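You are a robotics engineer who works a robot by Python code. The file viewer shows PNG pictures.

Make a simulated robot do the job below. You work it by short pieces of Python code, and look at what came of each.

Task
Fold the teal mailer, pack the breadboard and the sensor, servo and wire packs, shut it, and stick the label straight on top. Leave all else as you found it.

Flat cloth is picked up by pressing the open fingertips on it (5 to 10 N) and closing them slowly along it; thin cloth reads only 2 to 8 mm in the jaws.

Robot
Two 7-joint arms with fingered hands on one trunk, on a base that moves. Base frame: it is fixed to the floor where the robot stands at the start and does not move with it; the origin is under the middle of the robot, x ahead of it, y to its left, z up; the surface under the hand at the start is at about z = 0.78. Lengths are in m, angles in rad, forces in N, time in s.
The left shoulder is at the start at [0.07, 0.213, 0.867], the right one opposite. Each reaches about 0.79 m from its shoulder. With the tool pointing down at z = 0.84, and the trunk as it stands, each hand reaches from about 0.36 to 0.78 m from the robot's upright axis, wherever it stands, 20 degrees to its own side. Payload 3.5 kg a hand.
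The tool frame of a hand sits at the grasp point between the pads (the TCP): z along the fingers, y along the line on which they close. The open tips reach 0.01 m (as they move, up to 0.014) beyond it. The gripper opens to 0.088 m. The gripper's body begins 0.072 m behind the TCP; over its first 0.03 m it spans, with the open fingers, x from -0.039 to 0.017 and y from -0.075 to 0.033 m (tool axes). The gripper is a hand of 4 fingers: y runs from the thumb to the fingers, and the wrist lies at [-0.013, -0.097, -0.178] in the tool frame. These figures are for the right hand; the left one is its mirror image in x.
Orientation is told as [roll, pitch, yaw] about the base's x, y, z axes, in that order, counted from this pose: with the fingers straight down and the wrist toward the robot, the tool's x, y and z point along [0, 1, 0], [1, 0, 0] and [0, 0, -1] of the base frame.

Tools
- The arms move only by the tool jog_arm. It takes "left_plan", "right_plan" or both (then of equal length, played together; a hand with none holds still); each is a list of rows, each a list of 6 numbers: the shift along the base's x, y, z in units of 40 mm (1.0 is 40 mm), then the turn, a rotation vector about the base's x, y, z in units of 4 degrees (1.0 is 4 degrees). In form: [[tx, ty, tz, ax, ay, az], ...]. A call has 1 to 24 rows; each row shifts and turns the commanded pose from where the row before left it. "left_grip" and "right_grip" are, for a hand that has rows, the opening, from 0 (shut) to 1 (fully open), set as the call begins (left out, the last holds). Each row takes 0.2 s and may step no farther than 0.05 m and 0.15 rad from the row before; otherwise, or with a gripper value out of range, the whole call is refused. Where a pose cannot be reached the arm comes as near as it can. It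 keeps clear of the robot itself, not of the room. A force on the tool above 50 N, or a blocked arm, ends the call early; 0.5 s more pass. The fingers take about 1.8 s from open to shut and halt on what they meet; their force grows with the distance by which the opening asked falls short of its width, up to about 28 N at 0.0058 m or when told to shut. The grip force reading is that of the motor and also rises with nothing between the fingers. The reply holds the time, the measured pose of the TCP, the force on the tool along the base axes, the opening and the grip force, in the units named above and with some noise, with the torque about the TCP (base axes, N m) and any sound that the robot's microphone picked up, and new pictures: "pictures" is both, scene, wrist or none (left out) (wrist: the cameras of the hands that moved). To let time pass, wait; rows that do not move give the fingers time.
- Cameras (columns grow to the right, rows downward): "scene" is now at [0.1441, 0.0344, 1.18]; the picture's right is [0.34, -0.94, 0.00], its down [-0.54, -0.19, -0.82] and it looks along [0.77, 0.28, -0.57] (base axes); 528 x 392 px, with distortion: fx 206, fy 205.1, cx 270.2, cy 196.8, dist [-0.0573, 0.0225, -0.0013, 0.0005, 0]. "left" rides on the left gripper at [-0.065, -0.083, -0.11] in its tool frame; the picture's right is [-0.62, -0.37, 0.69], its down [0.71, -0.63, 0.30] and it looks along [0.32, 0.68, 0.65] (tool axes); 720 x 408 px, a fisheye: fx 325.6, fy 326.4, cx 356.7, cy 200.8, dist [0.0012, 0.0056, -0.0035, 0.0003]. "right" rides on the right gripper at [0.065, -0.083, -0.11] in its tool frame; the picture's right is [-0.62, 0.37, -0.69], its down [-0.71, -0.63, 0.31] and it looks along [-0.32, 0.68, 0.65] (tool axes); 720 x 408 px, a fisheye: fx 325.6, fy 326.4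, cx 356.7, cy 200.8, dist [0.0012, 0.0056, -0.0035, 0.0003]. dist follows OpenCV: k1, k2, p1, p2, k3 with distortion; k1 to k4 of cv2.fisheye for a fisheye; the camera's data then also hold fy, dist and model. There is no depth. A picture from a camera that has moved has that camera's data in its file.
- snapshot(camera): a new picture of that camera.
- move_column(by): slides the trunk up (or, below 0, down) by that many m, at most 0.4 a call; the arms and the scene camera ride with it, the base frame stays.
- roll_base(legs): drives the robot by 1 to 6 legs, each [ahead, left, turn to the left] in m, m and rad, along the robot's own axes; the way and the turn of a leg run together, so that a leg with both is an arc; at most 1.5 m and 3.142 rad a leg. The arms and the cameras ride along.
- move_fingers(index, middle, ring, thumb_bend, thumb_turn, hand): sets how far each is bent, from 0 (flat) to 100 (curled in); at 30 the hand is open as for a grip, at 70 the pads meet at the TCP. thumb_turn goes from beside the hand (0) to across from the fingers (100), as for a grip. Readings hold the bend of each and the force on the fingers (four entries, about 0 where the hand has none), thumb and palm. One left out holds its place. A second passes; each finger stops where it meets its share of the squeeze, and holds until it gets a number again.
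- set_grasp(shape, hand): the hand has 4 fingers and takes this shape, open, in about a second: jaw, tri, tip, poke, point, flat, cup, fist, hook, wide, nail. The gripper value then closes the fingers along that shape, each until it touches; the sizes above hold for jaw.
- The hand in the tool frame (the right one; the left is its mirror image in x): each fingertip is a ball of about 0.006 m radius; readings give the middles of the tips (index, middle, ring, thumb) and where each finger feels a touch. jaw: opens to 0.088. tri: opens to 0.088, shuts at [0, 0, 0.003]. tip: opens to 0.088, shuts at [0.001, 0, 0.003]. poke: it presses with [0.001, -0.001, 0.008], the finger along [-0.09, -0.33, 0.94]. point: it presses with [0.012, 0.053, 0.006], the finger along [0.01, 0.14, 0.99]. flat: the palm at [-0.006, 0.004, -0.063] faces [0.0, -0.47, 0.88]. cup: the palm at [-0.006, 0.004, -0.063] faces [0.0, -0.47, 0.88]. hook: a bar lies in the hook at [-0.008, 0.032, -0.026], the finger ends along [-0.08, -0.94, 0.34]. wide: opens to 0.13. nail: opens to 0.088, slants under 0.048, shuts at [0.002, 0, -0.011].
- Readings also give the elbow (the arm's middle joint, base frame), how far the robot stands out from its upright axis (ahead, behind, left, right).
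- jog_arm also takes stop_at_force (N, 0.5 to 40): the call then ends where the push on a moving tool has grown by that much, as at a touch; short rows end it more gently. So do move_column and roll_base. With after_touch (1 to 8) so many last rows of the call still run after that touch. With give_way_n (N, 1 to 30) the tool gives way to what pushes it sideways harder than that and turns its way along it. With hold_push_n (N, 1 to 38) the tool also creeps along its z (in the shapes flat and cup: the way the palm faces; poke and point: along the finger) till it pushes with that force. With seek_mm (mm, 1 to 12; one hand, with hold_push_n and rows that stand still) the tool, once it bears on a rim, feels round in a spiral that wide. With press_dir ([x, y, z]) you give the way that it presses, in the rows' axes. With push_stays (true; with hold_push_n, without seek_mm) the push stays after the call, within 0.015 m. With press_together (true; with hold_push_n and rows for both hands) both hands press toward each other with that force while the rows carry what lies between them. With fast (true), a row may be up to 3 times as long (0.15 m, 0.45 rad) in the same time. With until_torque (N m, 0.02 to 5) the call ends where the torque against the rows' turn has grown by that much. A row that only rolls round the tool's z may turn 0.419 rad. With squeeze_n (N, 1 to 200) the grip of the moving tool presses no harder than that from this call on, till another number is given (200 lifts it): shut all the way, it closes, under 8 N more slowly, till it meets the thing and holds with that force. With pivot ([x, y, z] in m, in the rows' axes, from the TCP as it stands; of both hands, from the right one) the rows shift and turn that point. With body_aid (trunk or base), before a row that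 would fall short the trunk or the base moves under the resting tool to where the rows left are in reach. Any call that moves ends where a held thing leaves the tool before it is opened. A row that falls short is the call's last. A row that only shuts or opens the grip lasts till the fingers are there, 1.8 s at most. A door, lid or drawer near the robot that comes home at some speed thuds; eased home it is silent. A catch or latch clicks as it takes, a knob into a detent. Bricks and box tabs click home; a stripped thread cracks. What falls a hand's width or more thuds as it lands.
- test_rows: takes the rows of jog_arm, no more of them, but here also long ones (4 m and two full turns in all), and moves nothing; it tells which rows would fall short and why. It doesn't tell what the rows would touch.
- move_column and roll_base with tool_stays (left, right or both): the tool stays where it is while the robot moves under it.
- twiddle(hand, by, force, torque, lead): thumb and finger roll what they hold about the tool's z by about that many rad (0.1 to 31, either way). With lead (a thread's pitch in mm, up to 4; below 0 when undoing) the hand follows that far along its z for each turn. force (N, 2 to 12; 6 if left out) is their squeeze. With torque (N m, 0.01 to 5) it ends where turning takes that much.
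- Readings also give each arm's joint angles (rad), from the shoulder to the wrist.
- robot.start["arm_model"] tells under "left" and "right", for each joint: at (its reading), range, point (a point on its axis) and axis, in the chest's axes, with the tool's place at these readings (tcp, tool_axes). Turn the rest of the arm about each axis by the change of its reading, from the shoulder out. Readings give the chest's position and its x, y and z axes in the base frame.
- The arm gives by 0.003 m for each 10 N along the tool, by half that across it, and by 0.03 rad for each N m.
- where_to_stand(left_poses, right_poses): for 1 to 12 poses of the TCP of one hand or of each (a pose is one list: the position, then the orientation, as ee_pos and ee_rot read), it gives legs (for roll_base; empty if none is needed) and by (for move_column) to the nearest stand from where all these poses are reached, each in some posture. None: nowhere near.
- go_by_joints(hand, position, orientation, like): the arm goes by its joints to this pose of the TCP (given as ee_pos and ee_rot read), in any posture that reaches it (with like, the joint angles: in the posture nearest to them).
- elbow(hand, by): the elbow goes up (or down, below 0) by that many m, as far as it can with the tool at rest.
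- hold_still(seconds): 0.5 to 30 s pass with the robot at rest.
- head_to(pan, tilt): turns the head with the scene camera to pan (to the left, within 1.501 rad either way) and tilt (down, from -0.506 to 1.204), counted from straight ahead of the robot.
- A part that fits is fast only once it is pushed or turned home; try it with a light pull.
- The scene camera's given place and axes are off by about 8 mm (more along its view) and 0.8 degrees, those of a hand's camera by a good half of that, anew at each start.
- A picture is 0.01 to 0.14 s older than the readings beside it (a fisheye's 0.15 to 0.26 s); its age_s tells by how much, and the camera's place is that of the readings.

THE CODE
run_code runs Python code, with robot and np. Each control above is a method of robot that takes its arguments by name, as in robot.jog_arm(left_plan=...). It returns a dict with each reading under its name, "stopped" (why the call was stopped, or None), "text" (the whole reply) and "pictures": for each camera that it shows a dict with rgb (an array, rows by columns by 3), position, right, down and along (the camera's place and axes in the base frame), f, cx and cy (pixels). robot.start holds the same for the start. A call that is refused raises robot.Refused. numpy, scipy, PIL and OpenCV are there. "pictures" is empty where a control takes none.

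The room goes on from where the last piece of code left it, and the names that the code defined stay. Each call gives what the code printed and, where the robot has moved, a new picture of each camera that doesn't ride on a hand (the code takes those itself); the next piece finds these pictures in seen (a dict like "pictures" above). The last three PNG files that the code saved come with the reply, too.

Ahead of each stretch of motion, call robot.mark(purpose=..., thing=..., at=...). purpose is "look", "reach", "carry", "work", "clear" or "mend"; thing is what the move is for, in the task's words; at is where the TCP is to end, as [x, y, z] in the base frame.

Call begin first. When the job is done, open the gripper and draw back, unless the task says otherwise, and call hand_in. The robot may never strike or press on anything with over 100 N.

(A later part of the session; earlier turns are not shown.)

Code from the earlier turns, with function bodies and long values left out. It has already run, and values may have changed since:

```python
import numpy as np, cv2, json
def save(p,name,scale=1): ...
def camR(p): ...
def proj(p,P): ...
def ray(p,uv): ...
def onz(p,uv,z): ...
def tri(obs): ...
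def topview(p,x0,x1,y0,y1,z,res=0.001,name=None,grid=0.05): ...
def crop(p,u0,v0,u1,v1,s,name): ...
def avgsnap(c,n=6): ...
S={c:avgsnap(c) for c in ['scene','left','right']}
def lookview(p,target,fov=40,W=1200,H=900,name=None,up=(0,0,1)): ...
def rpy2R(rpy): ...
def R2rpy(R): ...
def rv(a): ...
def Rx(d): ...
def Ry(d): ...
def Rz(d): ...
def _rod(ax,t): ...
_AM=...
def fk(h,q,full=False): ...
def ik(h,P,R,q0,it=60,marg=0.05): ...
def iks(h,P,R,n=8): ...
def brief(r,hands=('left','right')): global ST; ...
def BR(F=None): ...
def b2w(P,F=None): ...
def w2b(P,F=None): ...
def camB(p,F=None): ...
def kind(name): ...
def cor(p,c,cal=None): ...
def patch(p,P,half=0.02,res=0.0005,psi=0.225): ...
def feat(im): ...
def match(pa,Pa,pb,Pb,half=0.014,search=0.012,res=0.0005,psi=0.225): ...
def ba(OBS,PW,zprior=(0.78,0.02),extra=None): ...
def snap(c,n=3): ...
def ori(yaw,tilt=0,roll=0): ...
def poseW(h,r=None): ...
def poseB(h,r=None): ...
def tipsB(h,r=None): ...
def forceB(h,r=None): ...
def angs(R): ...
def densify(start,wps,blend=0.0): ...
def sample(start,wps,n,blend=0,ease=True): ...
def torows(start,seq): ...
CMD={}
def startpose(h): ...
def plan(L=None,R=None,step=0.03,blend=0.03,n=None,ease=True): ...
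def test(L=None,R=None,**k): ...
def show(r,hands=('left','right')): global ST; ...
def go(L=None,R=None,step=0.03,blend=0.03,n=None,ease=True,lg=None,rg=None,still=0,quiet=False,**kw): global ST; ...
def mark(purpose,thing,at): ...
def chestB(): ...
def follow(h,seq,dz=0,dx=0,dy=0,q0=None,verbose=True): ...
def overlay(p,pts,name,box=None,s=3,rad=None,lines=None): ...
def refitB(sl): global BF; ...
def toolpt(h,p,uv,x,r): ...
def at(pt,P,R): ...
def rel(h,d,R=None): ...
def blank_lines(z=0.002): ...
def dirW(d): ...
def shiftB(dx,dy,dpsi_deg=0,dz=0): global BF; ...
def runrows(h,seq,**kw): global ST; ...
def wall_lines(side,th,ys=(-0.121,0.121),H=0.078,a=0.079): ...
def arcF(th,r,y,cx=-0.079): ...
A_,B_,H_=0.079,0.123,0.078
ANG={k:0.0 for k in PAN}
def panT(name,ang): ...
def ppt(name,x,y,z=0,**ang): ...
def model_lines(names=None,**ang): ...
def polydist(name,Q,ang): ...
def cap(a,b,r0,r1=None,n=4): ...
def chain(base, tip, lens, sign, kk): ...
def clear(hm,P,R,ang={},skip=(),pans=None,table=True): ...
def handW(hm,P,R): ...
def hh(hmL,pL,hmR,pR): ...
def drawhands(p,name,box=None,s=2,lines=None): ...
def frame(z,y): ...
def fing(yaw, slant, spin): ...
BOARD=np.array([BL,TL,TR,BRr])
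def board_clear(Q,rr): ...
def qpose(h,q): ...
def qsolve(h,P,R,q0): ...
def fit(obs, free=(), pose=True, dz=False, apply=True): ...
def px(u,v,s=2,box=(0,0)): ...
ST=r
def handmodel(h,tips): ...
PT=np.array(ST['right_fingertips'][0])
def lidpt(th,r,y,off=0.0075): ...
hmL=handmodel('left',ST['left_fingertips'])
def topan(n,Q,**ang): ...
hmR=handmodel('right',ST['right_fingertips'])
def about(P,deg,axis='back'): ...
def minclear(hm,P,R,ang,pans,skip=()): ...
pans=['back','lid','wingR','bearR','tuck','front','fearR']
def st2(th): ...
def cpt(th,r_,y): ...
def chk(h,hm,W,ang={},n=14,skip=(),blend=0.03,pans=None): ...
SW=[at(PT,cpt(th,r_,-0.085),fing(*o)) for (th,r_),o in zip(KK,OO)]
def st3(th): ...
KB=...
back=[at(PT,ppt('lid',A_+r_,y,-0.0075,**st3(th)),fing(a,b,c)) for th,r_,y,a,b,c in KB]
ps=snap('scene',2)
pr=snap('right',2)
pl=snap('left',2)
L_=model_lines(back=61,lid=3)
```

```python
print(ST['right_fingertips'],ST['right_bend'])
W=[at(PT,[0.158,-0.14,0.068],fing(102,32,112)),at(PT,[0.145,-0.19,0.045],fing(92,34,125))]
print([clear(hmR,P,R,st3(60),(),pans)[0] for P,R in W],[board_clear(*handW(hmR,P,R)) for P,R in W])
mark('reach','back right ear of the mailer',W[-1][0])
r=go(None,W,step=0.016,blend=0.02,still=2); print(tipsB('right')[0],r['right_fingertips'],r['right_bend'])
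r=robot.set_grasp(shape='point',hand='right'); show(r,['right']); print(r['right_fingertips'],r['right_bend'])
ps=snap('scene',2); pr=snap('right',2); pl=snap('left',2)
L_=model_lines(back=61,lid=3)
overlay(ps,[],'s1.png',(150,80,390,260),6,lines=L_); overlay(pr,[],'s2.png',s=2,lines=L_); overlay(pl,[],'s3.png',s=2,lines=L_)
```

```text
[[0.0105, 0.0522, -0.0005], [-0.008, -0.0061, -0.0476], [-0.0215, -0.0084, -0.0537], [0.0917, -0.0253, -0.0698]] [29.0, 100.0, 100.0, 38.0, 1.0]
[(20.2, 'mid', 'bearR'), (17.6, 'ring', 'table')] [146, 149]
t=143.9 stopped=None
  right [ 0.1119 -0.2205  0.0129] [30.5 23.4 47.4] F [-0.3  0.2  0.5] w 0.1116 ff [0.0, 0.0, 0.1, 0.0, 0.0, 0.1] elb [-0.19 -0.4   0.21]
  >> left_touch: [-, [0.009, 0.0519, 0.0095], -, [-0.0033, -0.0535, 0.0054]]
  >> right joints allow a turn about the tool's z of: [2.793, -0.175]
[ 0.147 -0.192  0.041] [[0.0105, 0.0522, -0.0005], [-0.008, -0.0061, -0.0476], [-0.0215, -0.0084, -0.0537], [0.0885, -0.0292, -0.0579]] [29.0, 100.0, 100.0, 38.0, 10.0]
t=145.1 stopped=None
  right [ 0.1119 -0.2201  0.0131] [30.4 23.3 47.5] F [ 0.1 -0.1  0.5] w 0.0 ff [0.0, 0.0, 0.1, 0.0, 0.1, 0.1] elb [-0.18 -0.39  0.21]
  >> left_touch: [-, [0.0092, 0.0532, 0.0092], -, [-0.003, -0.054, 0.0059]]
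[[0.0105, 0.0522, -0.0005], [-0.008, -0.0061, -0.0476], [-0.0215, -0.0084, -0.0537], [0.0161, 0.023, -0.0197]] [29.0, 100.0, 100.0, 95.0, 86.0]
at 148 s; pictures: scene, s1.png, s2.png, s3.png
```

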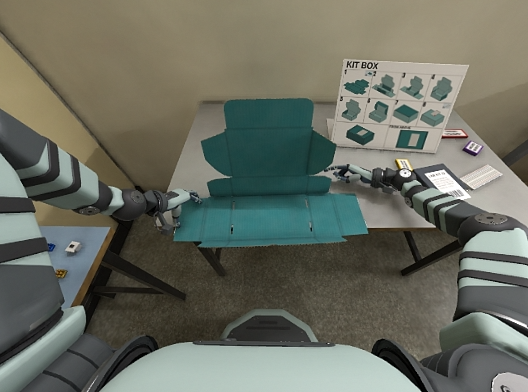

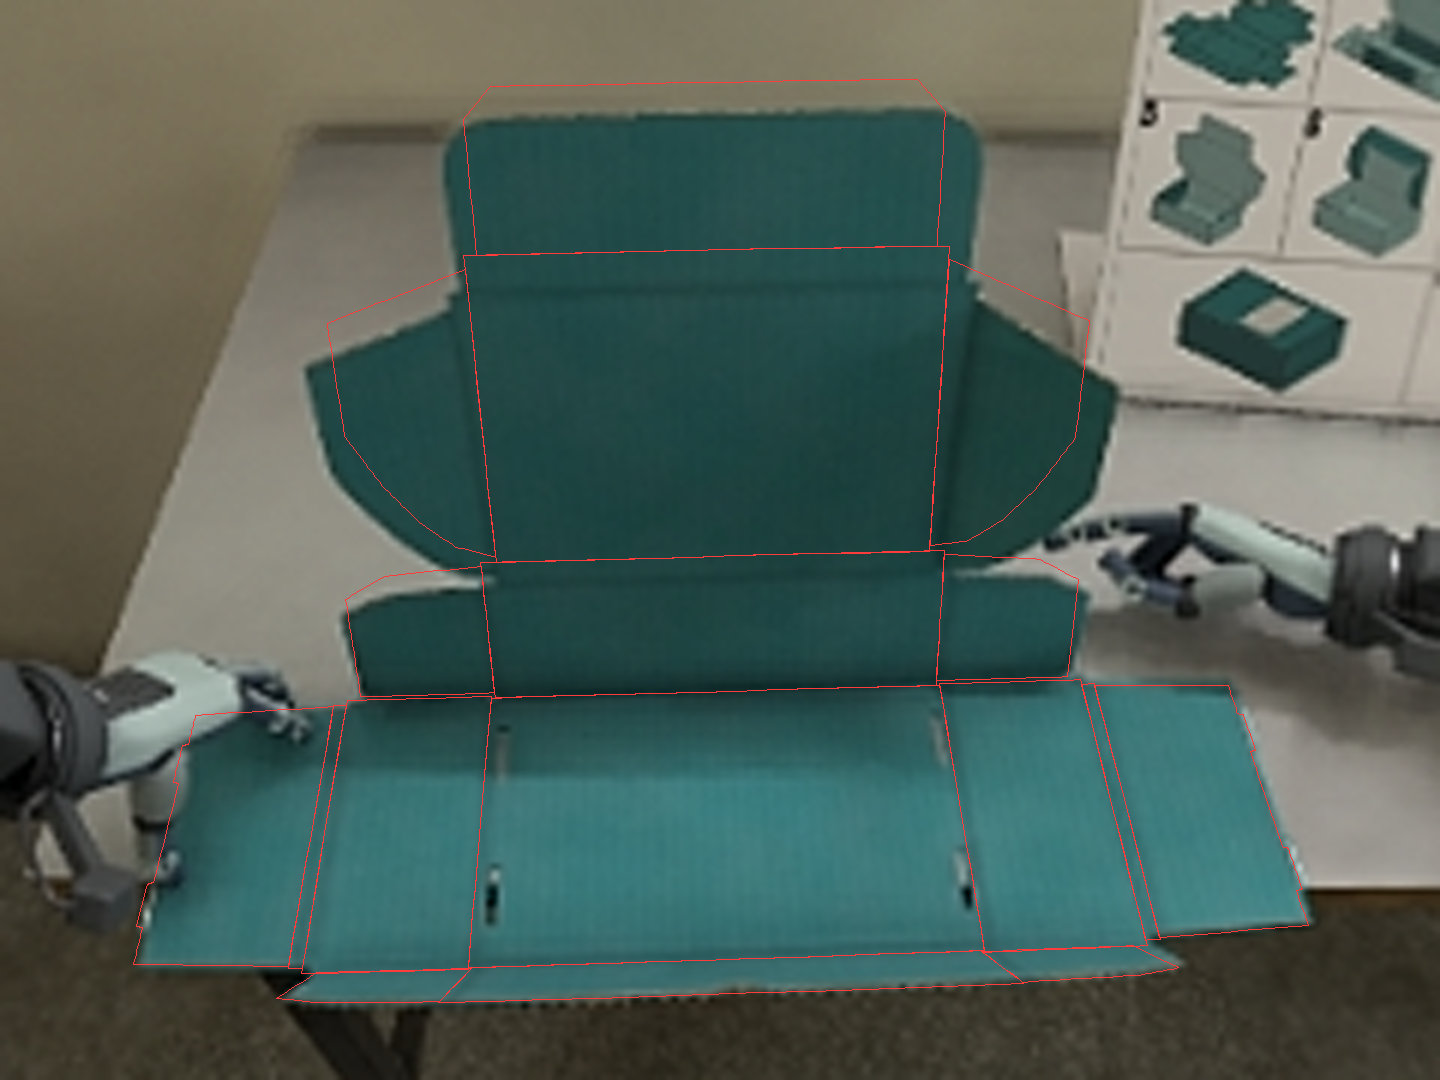

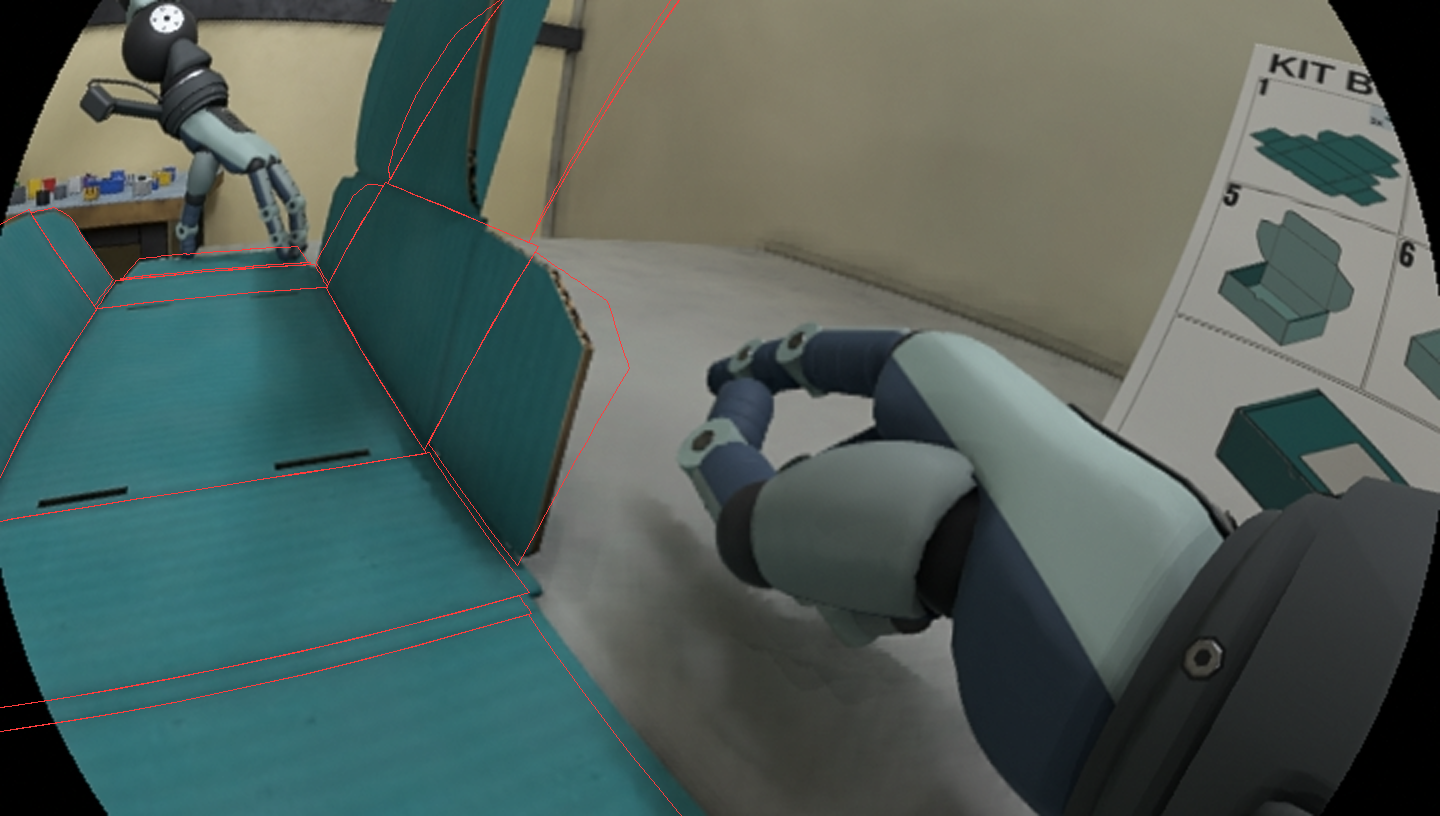

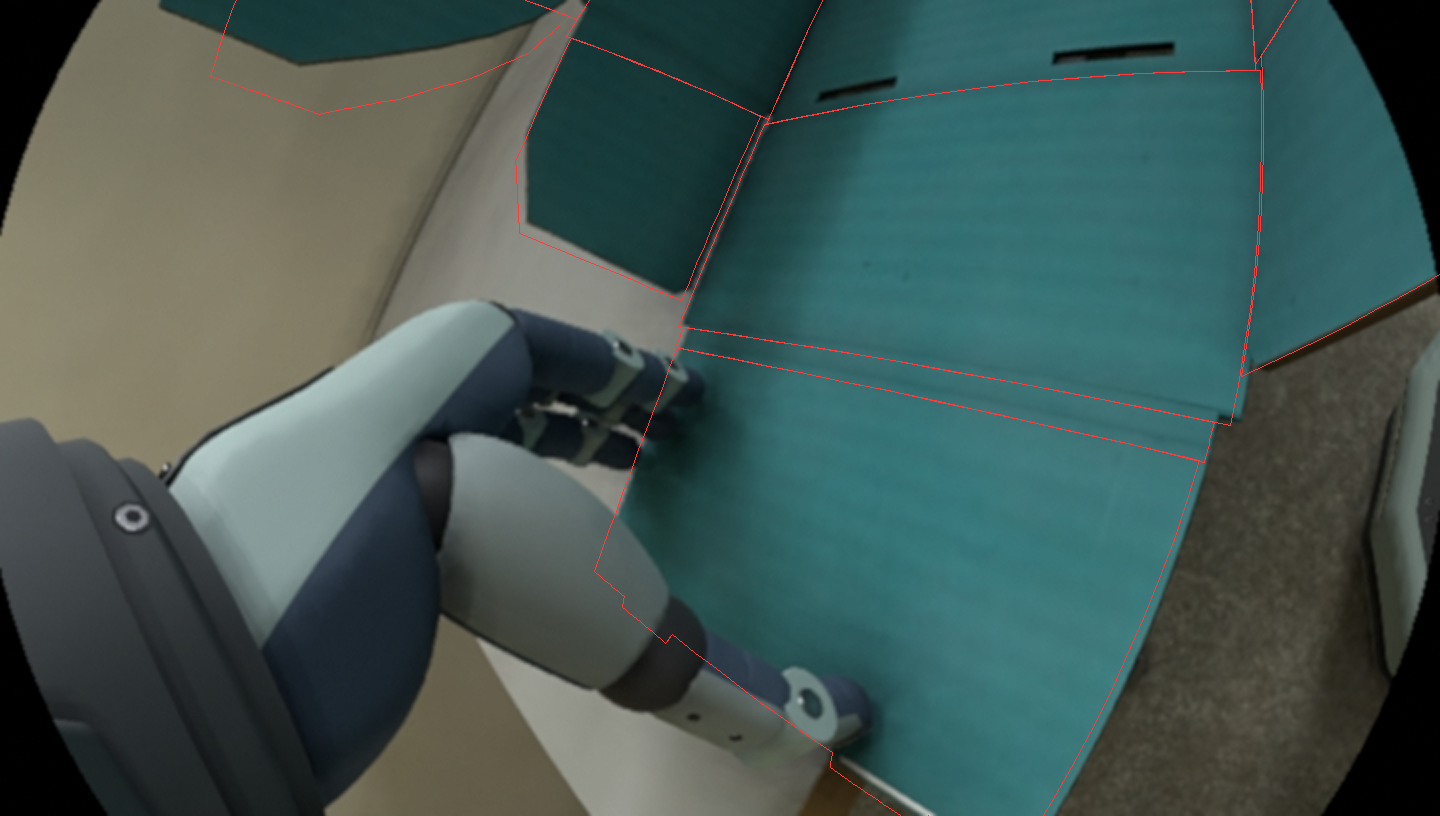

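```python
sb=(150,80); ANG.update(back=74,lid=3,wingR=28,bearL=-3,bearR=-3,front=56)
fit([(ps,'inR',.073,-.284,px(1230,684,6,sb)),(ps,'inR',-.073,-.284,px(1310,922,6,sb)),(ps,'inL',-.073,.284,px(138,964,6,sb)),(pl,'base',-.042,.117,px(1113,54)),(pl,'base',.042,.117,px(858,91)),(pr,'base',-.042,-.117,px(83,498)),(pr,'base',.042,-.117,px(322,460)),
 (ps,'wingL',.281,.181,px(305,370,6,sb)),(ps,'wingR',.281,-.181,px(1120,387,6,sb)),(ps,'lid',.31,.113,px(449,293,6,sb)),(ps,'lid',.31,-.113,px(980,281,6,sb)),(pl,'wingL',.226,.181,px(300,63)),(pl,'bearL',.139,.194,px(527,222)),(pl,'bearL',.082,.194,px(677,294)),(pr,'bearR',.139,-.194,px(586,346)),(pr,'bearR',.082,-.194,px(533,550)),(pr,'back',.157,-.121,px(485,222))],free=['back','lid','wingR','bearL','bearR'])
p0=cor(S['right'],'right'); p1=cor(S['right1'],'right'); pd=cor(S['scene_d'],'scene'); pe=cor(S['scene'],'scene'); pl0=cor(S['left'],'left')
crop(S['right'],130,40,330,260,5,'s1.png'); crop(S['right1'],110,110,380,290,5,'s2.png'); crop(S['scene_d'],205,95,330,190,10,'s3.png')
```

```text
shift [ 0.0004 -0.0017] turn 0.80 dz 0.0000 {'back': np.float64(78.6), 'lid': np.float64(-1.6), 'wingR': np.float64(36.7), 'bearL': np.float64(-4.7), 'bearR': np.float64(-1.5)} res [-0.5 -0.8  0.  -0.9 -0.2  1.1  0.1 -1.6 -1.7 -0.3 -0.3  1.5  0.7  0.9 -1.1 -1.1 -1.1 -1.  -0.9  0.2 -1.  -0.4 -5.5  0.5 -2.9 -0.4  0.9  2.4  0.9  0.9 -0.3
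  6.4 -1.  -0.8]
at 148 s; pictures: s1.png, s2.png, s3.png
```

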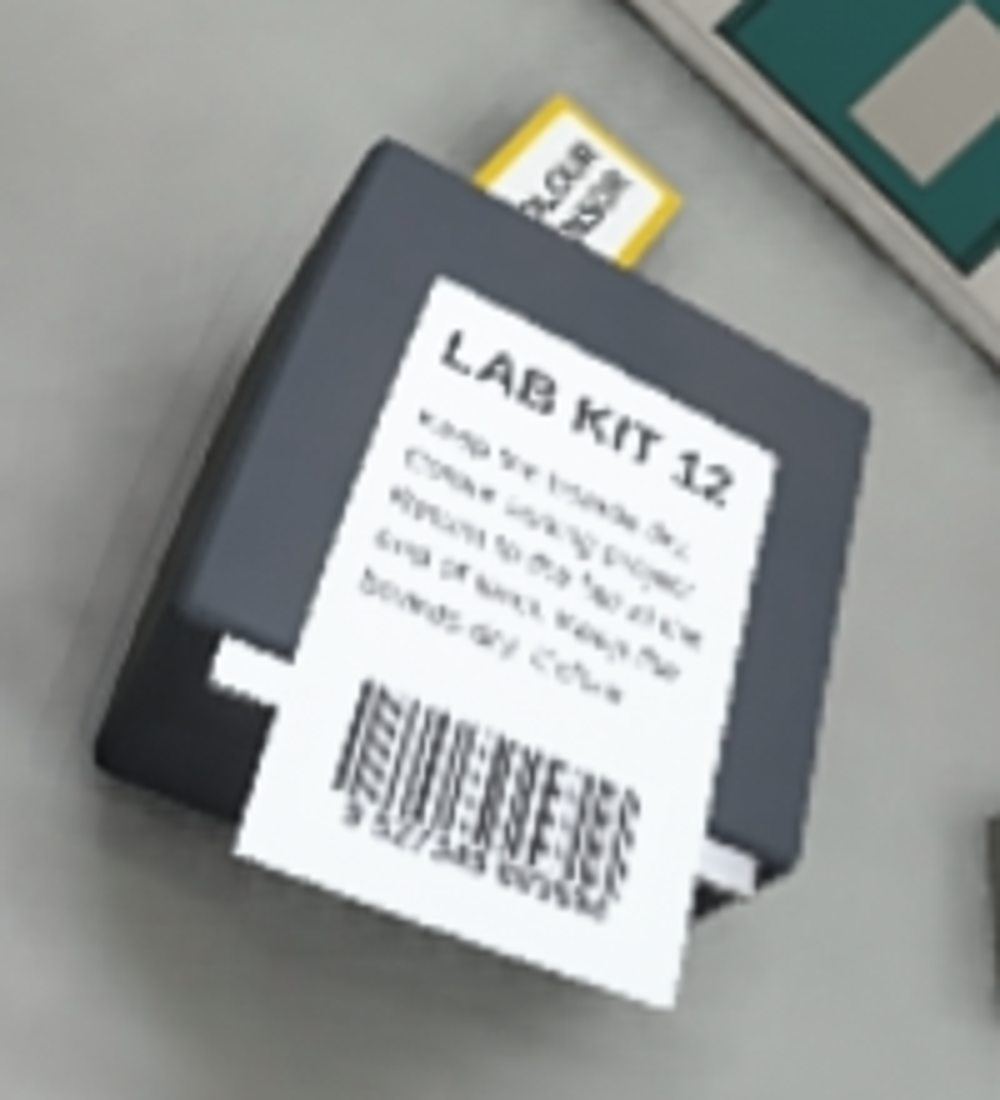

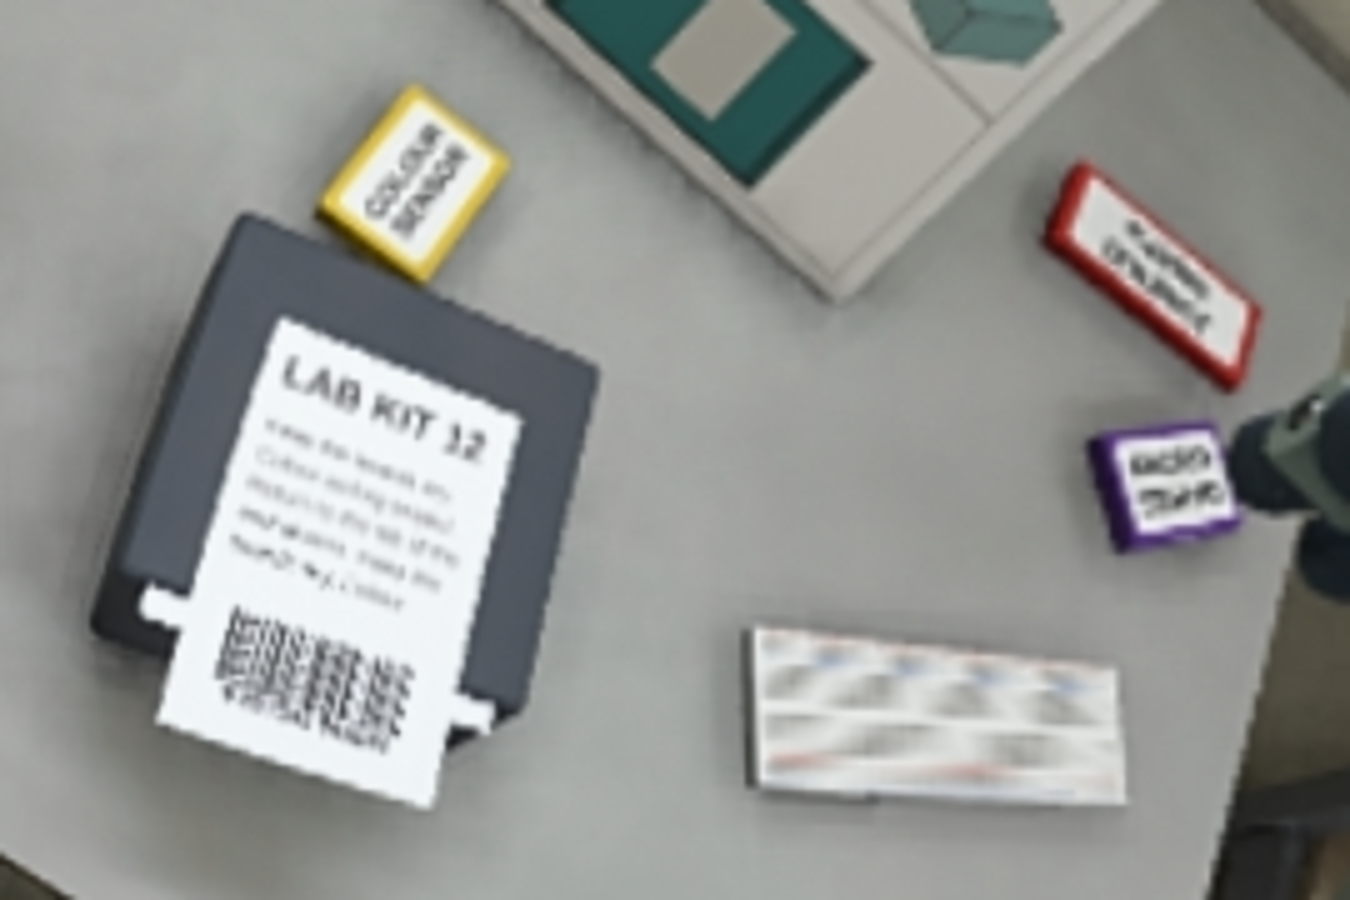

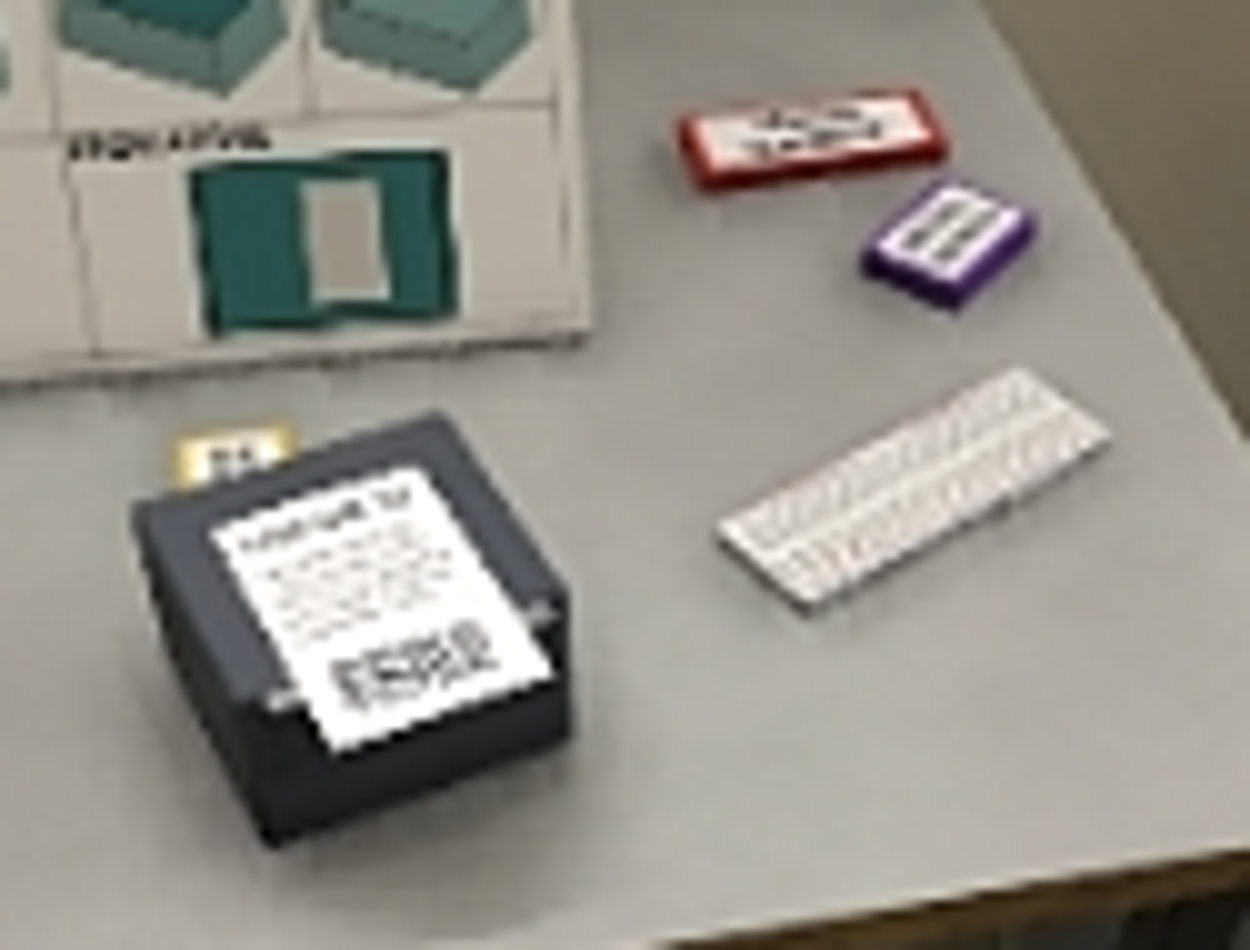

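```python
b0=(130,40); b1=(110,110); b2=(205,95)
def T3(a,b,c):
    o=[]
    if a: o.append((p0,px(*a,5,b0)))
    if b: o.append((p1,px(*b,5,b1)))
    if c: o.append((pd,px(*c,10,b2)))
    X,e=tri(o); print(X,np.round(np.linalg.norm(e,axis=1),1)); return X
print('label'); LAB=np.array([T3((438,277),(281,317),(210,530)),T3((778,458),(524,416),(415,466)),T3((674,1008),(433,808),(557,676)),T3((234,852),(156,720),(337,755))])
print('disp'); DISP=np.array([T3((385,137),(243,210),(132,500)),T3((872,407),(602,368),(437,412)),T3((800,865),(528,708),(568,590)),T3((170,610),(120,570),(235,705))])
print(w2b(LAB),w2b(DISP))
def obst():
    u,v=np.meshgrid(np.linspace(0,1,13),np.linspace(0,1,13)); G=[]
    for Q in (DISP,LAB):
        B=w2b(Q); g=(B[0]+u[...,None]*(B[1]-B[0])+v[...,None]*(B[3]-B[0])).reshape(-1,3); G.append(g)
        if Q is DISP: G+= [g-[0,0,dz] for dz in (0.03,0.06)]
    B=w2b(BOARD); u,v=np.meshgrid(np.linspace(0,1,30),np.linspace(0,1,20)); G.append((B[0]+u[...,None]*(B[3]-B[0])+v[...,None]*(B[1]-B[0])).reshape(-1,3))
    return np.concatenate(G)
def room(h,hm,seq,**k):
    G=obst(); o=follow(h,seq,verbose=False,**k); res=[]
    for (P,R),(q,e,pts) in zip(seq,o):
        Q,rr=handW(hm,P,R); arm=np.array(cap(pts[5],pts[4],0.04,0.042,3)+cap(pts[4],pts[3],0.042,0.055,6))
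        Q=np.r_[Q,arm[:,:3]]; rr=np.r_[rr,arm[:,3]]
        res.append((round(1000*float((np.linalg.norm(Q[:,None]-G[None],axis=-1).min(1)-rr).min())),round(1000*float((arm[:,2]-arm[:,3]).min())),round(float(np.minimum(q-_AM[h]['rng'][:,0],_AM[h]['rng'][:,1]-q).min()),2)))
    print(h,'room,arm above table,joint margin:',res)
hmR=handmodel('right',ST['right_fingertips']); PT=np.array(ST['right_fingertips'][0])
room('right',hmR,[poseB('right')])
def earpt(n,phi,u=0.056,v=0.045,off=0.0075,**ang):
    s=1 if n[-1]=='L' else -1; f=-1 if n[0]=='f' else 1
    return ppt(n,f*(A_+v),s*(0.121+u),-off,**{n:phi,**ang})
KE=[(-12,88,36,130),(15,86,38,135),(45,80,42,142),(75,72,46,150),(105,60,48,158),(130,48,50,165),(150,40,50,168)]
WE=[at(PT,earpt('bearR',k[0]),fing(*k[1:])) for k in KE]
for k,(P,R) in zip(KE,WE): print(k[0],earpt('bearR',k[0]),clear(hmR,P,R,dict(bearR=k[0]),('idxtip',))[:3])
room('right',hmR,WE)
```

```text
label
[0.6779 0.1526 0.8511] [1.2 0.2 0.2]
[0.7146 0.0842 0.8501] [1.  0.4 0.2]
[0.611  0.0306 0.85  ] [0.7 0.4 0. ]
[0.5752 0.0995 0.8494] [1.  0.8 0.3]
disp
[0.6895 0.1819 0.8533] [2.1 0.7 0.4]
[0.7452 0.0784 0.8504] [0.6 0.5 0.3]
[0.6508 0.0281 0.8506] [1.  0.4 0.1]
[0.5945 0.1332 0.8513] [2.3 0.8 0.2]
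[[ 0.089  -0.4924  0.0686]
 [ 0.1051 -0.5683  0.0676]
 [-0.0093 -0.5908  0.0675]
 [-0.0244 -0.5147  0.0668]] [[ 0.1083 -0.4675  0.0708]
 [ 0.133  -0.5825  0.0679]
 [ 0.0282 -0.6044  0.068 ]
 [ 0.0035 -0.4878  0.0687]]
right room,arm above table,joint margin: [(26, 37, 0.84)]
-12 [ 0.1065 -0.1742  0.0404] [(-2.2, 'idx', 'bearR'), (15.1, 'thumbtip', 'bearR'), (15.4, 'ring', 'table')]
15 [ 0.0808 -0.177   0.0455] [(3.1, 'idx', 'bearR'), (9.6, 'thumbtip', 'bearR'), (20.7, 'ring', 'inR')]
45 [ 0.0543 -0.1659  0.0509] [(5.0, 'idx', 'bearR'), (11.6, 'thumbtip', 'bearR'), (27.6, 'thumb', 'bearR')]
75 [ 0.0368 -0.1427  0.0544] [(5.4, 'idx', 'bearR'), (18.9, 'thumbtip', 'bearR'), (35.2, 'thumb', 'bearR')]
105 [ 0.033  -0.1138  0.0552] [(5.5, 'idx', 'bearR'), (24.8, 'cam', 'fearR'), (26.3, 'thumbtip', 'bearR')]
130 [ 0.0411 -0.0907  0.0535] [(5.3, 'idx', 'bearR'), (11.4, 'cam', 'fearR'), (23.5, 'cam', 'front')]
150 [ 0.0541 -0.0763  0.0509] [(-1.0, 'cam', 'front'), (0.9, 'cam', 'fearR'), (5.3, 'idx', 'bearR')]
right room,arm above table,joint margin: [(50, 38, 0.8), (55, 45, 0.81), (85, 60, 0.86), (129, 74, 0.64), (178, 79, 0.45), (208, 84, 0.34), (221, 81, 0.32)]
at 148 s; pictures: none, as the robot has not moved
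```

```python
KE=[(-14,.046,92,37,128),(12,.045,88,40,134),(45,.042,80,44,140),(75,.038,72,48,145),(105,.033,63,52,146),(130,.030,56,56,142),(152,.028,50,58,138)]
WE=[at(PT,earpt('bearR',k[0],v=k[1]),fing(*k[2:])) for k in KE]
print([clear(hmR,P,R,dict(bearR=max(k[0],-2)),('idxtip',))[0] for k,(P,R) in zip(KE,WE)])
mark('work','back right ear of the mailer',WE[-1][0])
r=go(None,WE[:-1],step=0.02,blend=0.015); print(tipsB('right')[0])
r=go(None,WE[-1:],n=4,ease=False,stop_at_force=4); print(tipsB('right')[0])
r=robot.hold_still(seconds=3); show(r)
ps=snap('scene',1); pr=snap('right',1)
L_=model_lines(bearR=145,back=72)
overlay(ps,[],'s1.png',(150,80,390,260),6,lines=L_); overlay(pr,[],'s2.png',s=2,lines=L_)
```

```text
[(0.8, 'thumbtip', 'bearR'), (2.9, 'idx', 'bearR'), (4.9, 'idx', 'bearR'), (5.4, 'idx', 'bearR'), (5.2, 'idx', 'bearR'), (4.4, 'idx', 'bearR'), (3.2, 'idx', 'bearR')]
t=151.6 stopped=None
  right [-0.0057 -0.1144  0.0151] [16.3 18.7 20.8] F [-0.5 -1.   0.2] w 0.0806 ff [0.8, 0.0, 0.0, 0.1, 0.0, 0.1] elb [-0.22 -0.42  0.33]
  >> left_touch: [-, [0.0087, 0.0531, 0.0097], -, [-0.003, -0.0541, 0.0055]]
  >> right_touch: [[0.0168, 0.0545, 0.0055], -, -, -]
  >> right joints allow a turn about the tool's z of: [0.349, -3.142]
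[ 0.0364 -0.091   0.0354]
t=153.4 stopped=None
  right [ 0.0038 -0.0891  0.0127] [ 6.8 15.6 21.3] F [-0.8 -0.5  0.5] w 0.0 ff [0.5, 0.0, 0.0, 0.1, 0.1, 0.1] elb [-0.19 -0.39  0.34]
  >> left_touch: [-, [0.0088, 0.0536, 0.0094], -, [-0.0035, -0.0543, 0.0058]]
  >> right_touch: [[0.0146, 0.057, 0.0039], -, -, -]
  >> right joints allow a turn about the tool's z of: [0.175, -3.316]
[ 0.0508 -0.074   0.0309]
t=156.7 stopped=None
  left [0.0183 0.2495 0.0082] [-30.4   1.9  -0.4] F [-1.2  1.3 16.3] w 0.0786 ff [0.0, 5.9, 0.0, 0.0, 9.9, 0.1] elb [-0.14  0.31  0.46]
  right [ 0.0038 -0.0895  0.0127] [ 7.  15.6 21.1] F [-0.7  0.3  0.5] w 0.0 ff [0.5, 0.1, 0.1, 0.0, 0.1, 0.1] elb [-0.19 -0.39  0.34]
  >> left_touch: [-, [0.0083, 0.0519, 0.0089], -, [-0.0033, -0.0544, 0.0058]]
  >> right_touch: [[0.0153, 0.0593, 0.004], -, -, -]
at 158 s; pictures: scene, s1.png, s2.png
```

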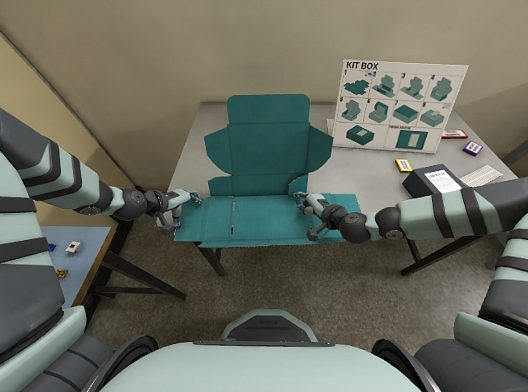

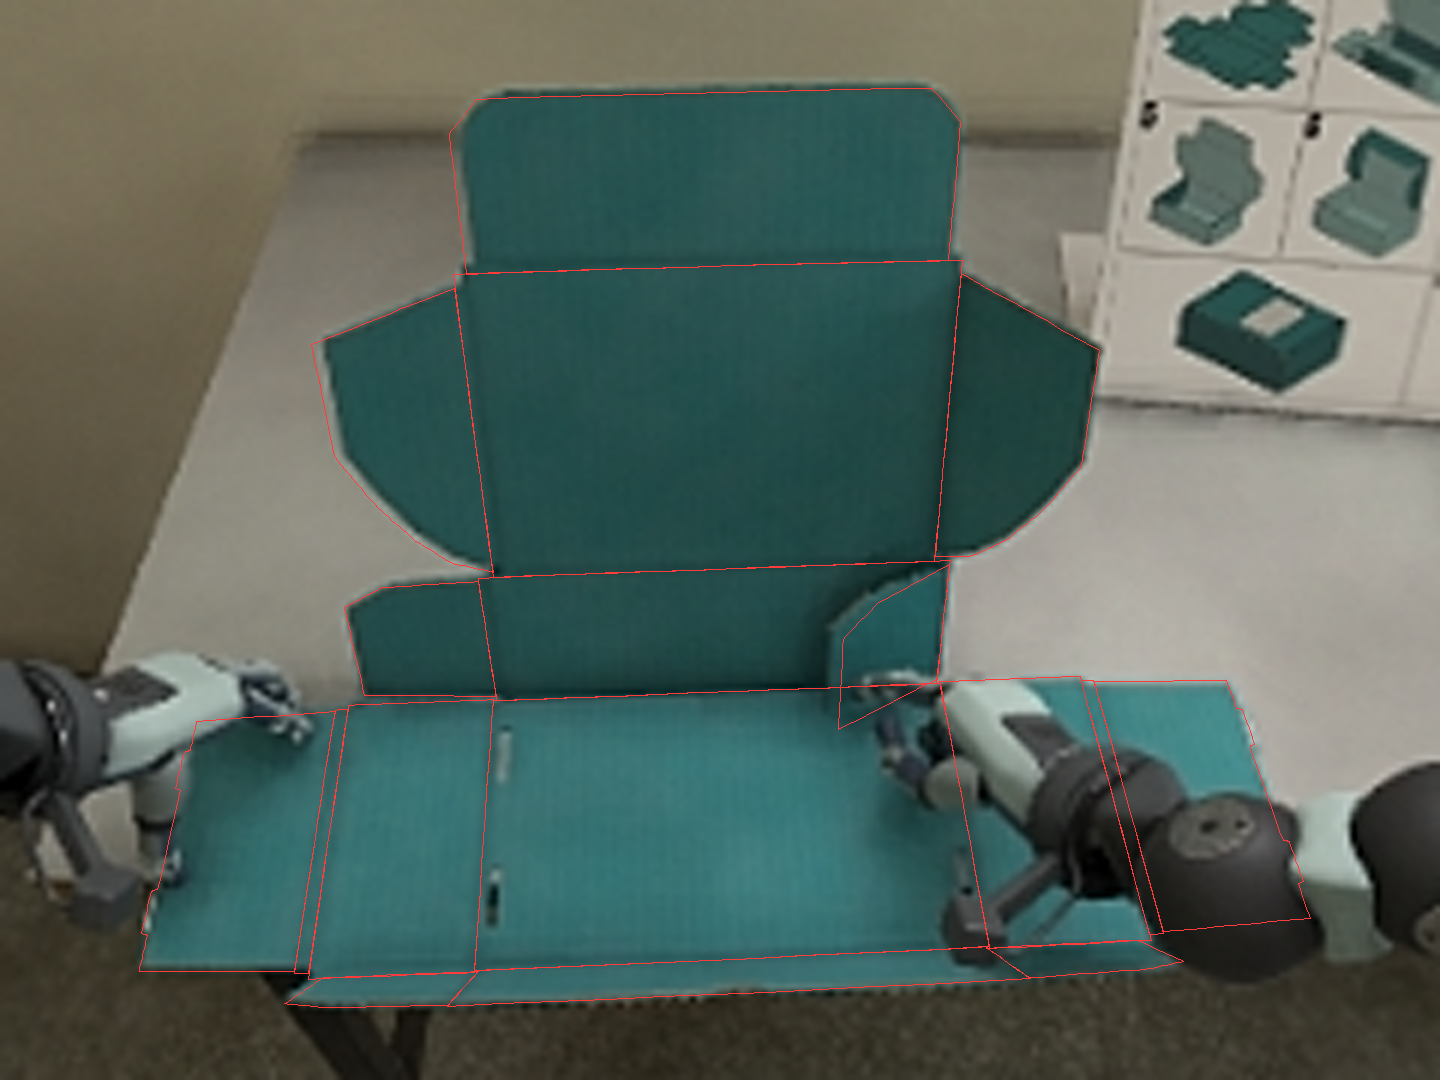

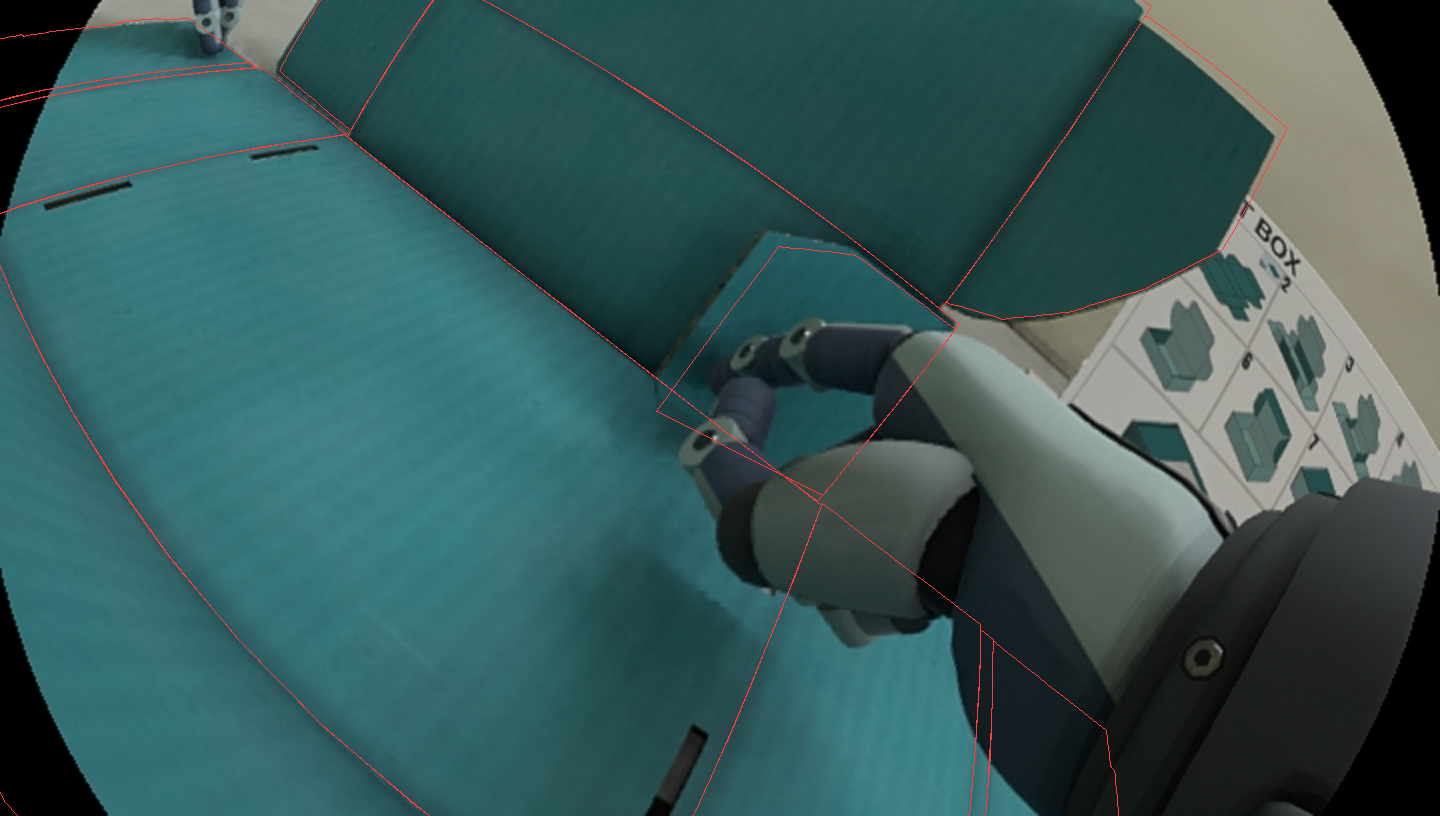

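```python
KR=[(125,.031,56,56,142),(100,.036,62,53,145),(72,.046,66,50,145)]
WR=[at(PT,earpt('bearR',k[0],v=k[1]),fing(*k[2:])) for k in KR]+[at(PT,[0.0,-0.165,0.085],fing(60,45,145)),at(PT,[-0.05,-0.15,0.125],fing(55,40,145))]
mark('clear','back right ear of the mailer',WR[-1][0])
r=go(None,WR,step=0.022,blend=0.015)
P0,Rl=poseB('left')
LW=[(P0+[0,0,0.022],Rl),([0.012,0.16,0.035],ori(-50,3)),([0.022,0.06,0.03],ori(-75,3))]
chk('left',hmL,LW,pans=['front','fearL','back','bearL','wingL','lid'])
mark('reach','floor of the mailer, held down',LW[-1][0])
r=go(LW,None,step=0.028,blend=0.02)
r=robot.roll_base(legs=[[-0.08,0,0]],tool_stays='both'); CMD.clear(); show(r)
ps=snap('scene',2); pr=snap('right',2); pl=snap('left',2)
L_=model_lines(bearR=85)
overlay(ps,[],'s1.png',(150,60,390,240),6,lines=L_); overlay(pr,[],'s2.png',s=2,lines=L_); overlay(pl,[],'s3.png',s=2,lines=L_)
```

```text
t=161.1 stopped=None
  right [-0.088  -0.1689  0.0901] [13.  32.3 30.9] F [-0.  -0.7 -0.3] w 0.0806 ff [0.0, 0.0, 0.0, 0.1, 0.0, 0.1] elb [-0.47 -0.46  0.18]
  >> left_touch: [-, [0.0089, 0.0535, 0.0093], -, [-0.0028, -0.054, 0.0056]]
  >> right joints allow a turn about the tool's z of: [0.0, -2.269]
left min (10.9, 'thumbtip', 'table') [10.9, 19.9, 23.5, 16.0, 15.2, 16.2, 16.9, 16.5, 16.9, 17.6, 18.3, 19.2, 19.9, 20.6]
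t=164.0 stopped=None
  left [0.0216 0.0608 0.0235] [-75.    2.9  -0.3] F [ 0.4  0.5 -0.2] w 0.0822 ff [0.0, 0.0, 0.0, 0.1, 0.0, 0.0] elb [-0.13  0.22  0.44]
  >> left joints allow a turn about the tool's z of: [2.618, -0.873]
t=167.1 stopped=None
  left [0.0209 0.0599 0.022 ] [-75.    2.9  -0.3] F [ 0.4 -0.2 -1. ] w 0.0822 ff [0.1, 0.0, 0.1, 0.0, 0.1, 0.0] elb [-0.18  0.23  0.4 ]
  right [-0.0859 -0.1696  0.0878] [13.3 32.1 31. ] F [-0.5 -0.2 -0.2] w 0.0806 ff [0.0, 0.0, 0.0, 0.0, 0.0, 0.0] elb [-0.42 -0.47  0.3 ]
at 167 s; pictures: scene, s1.png, s2.png, s3.png
```

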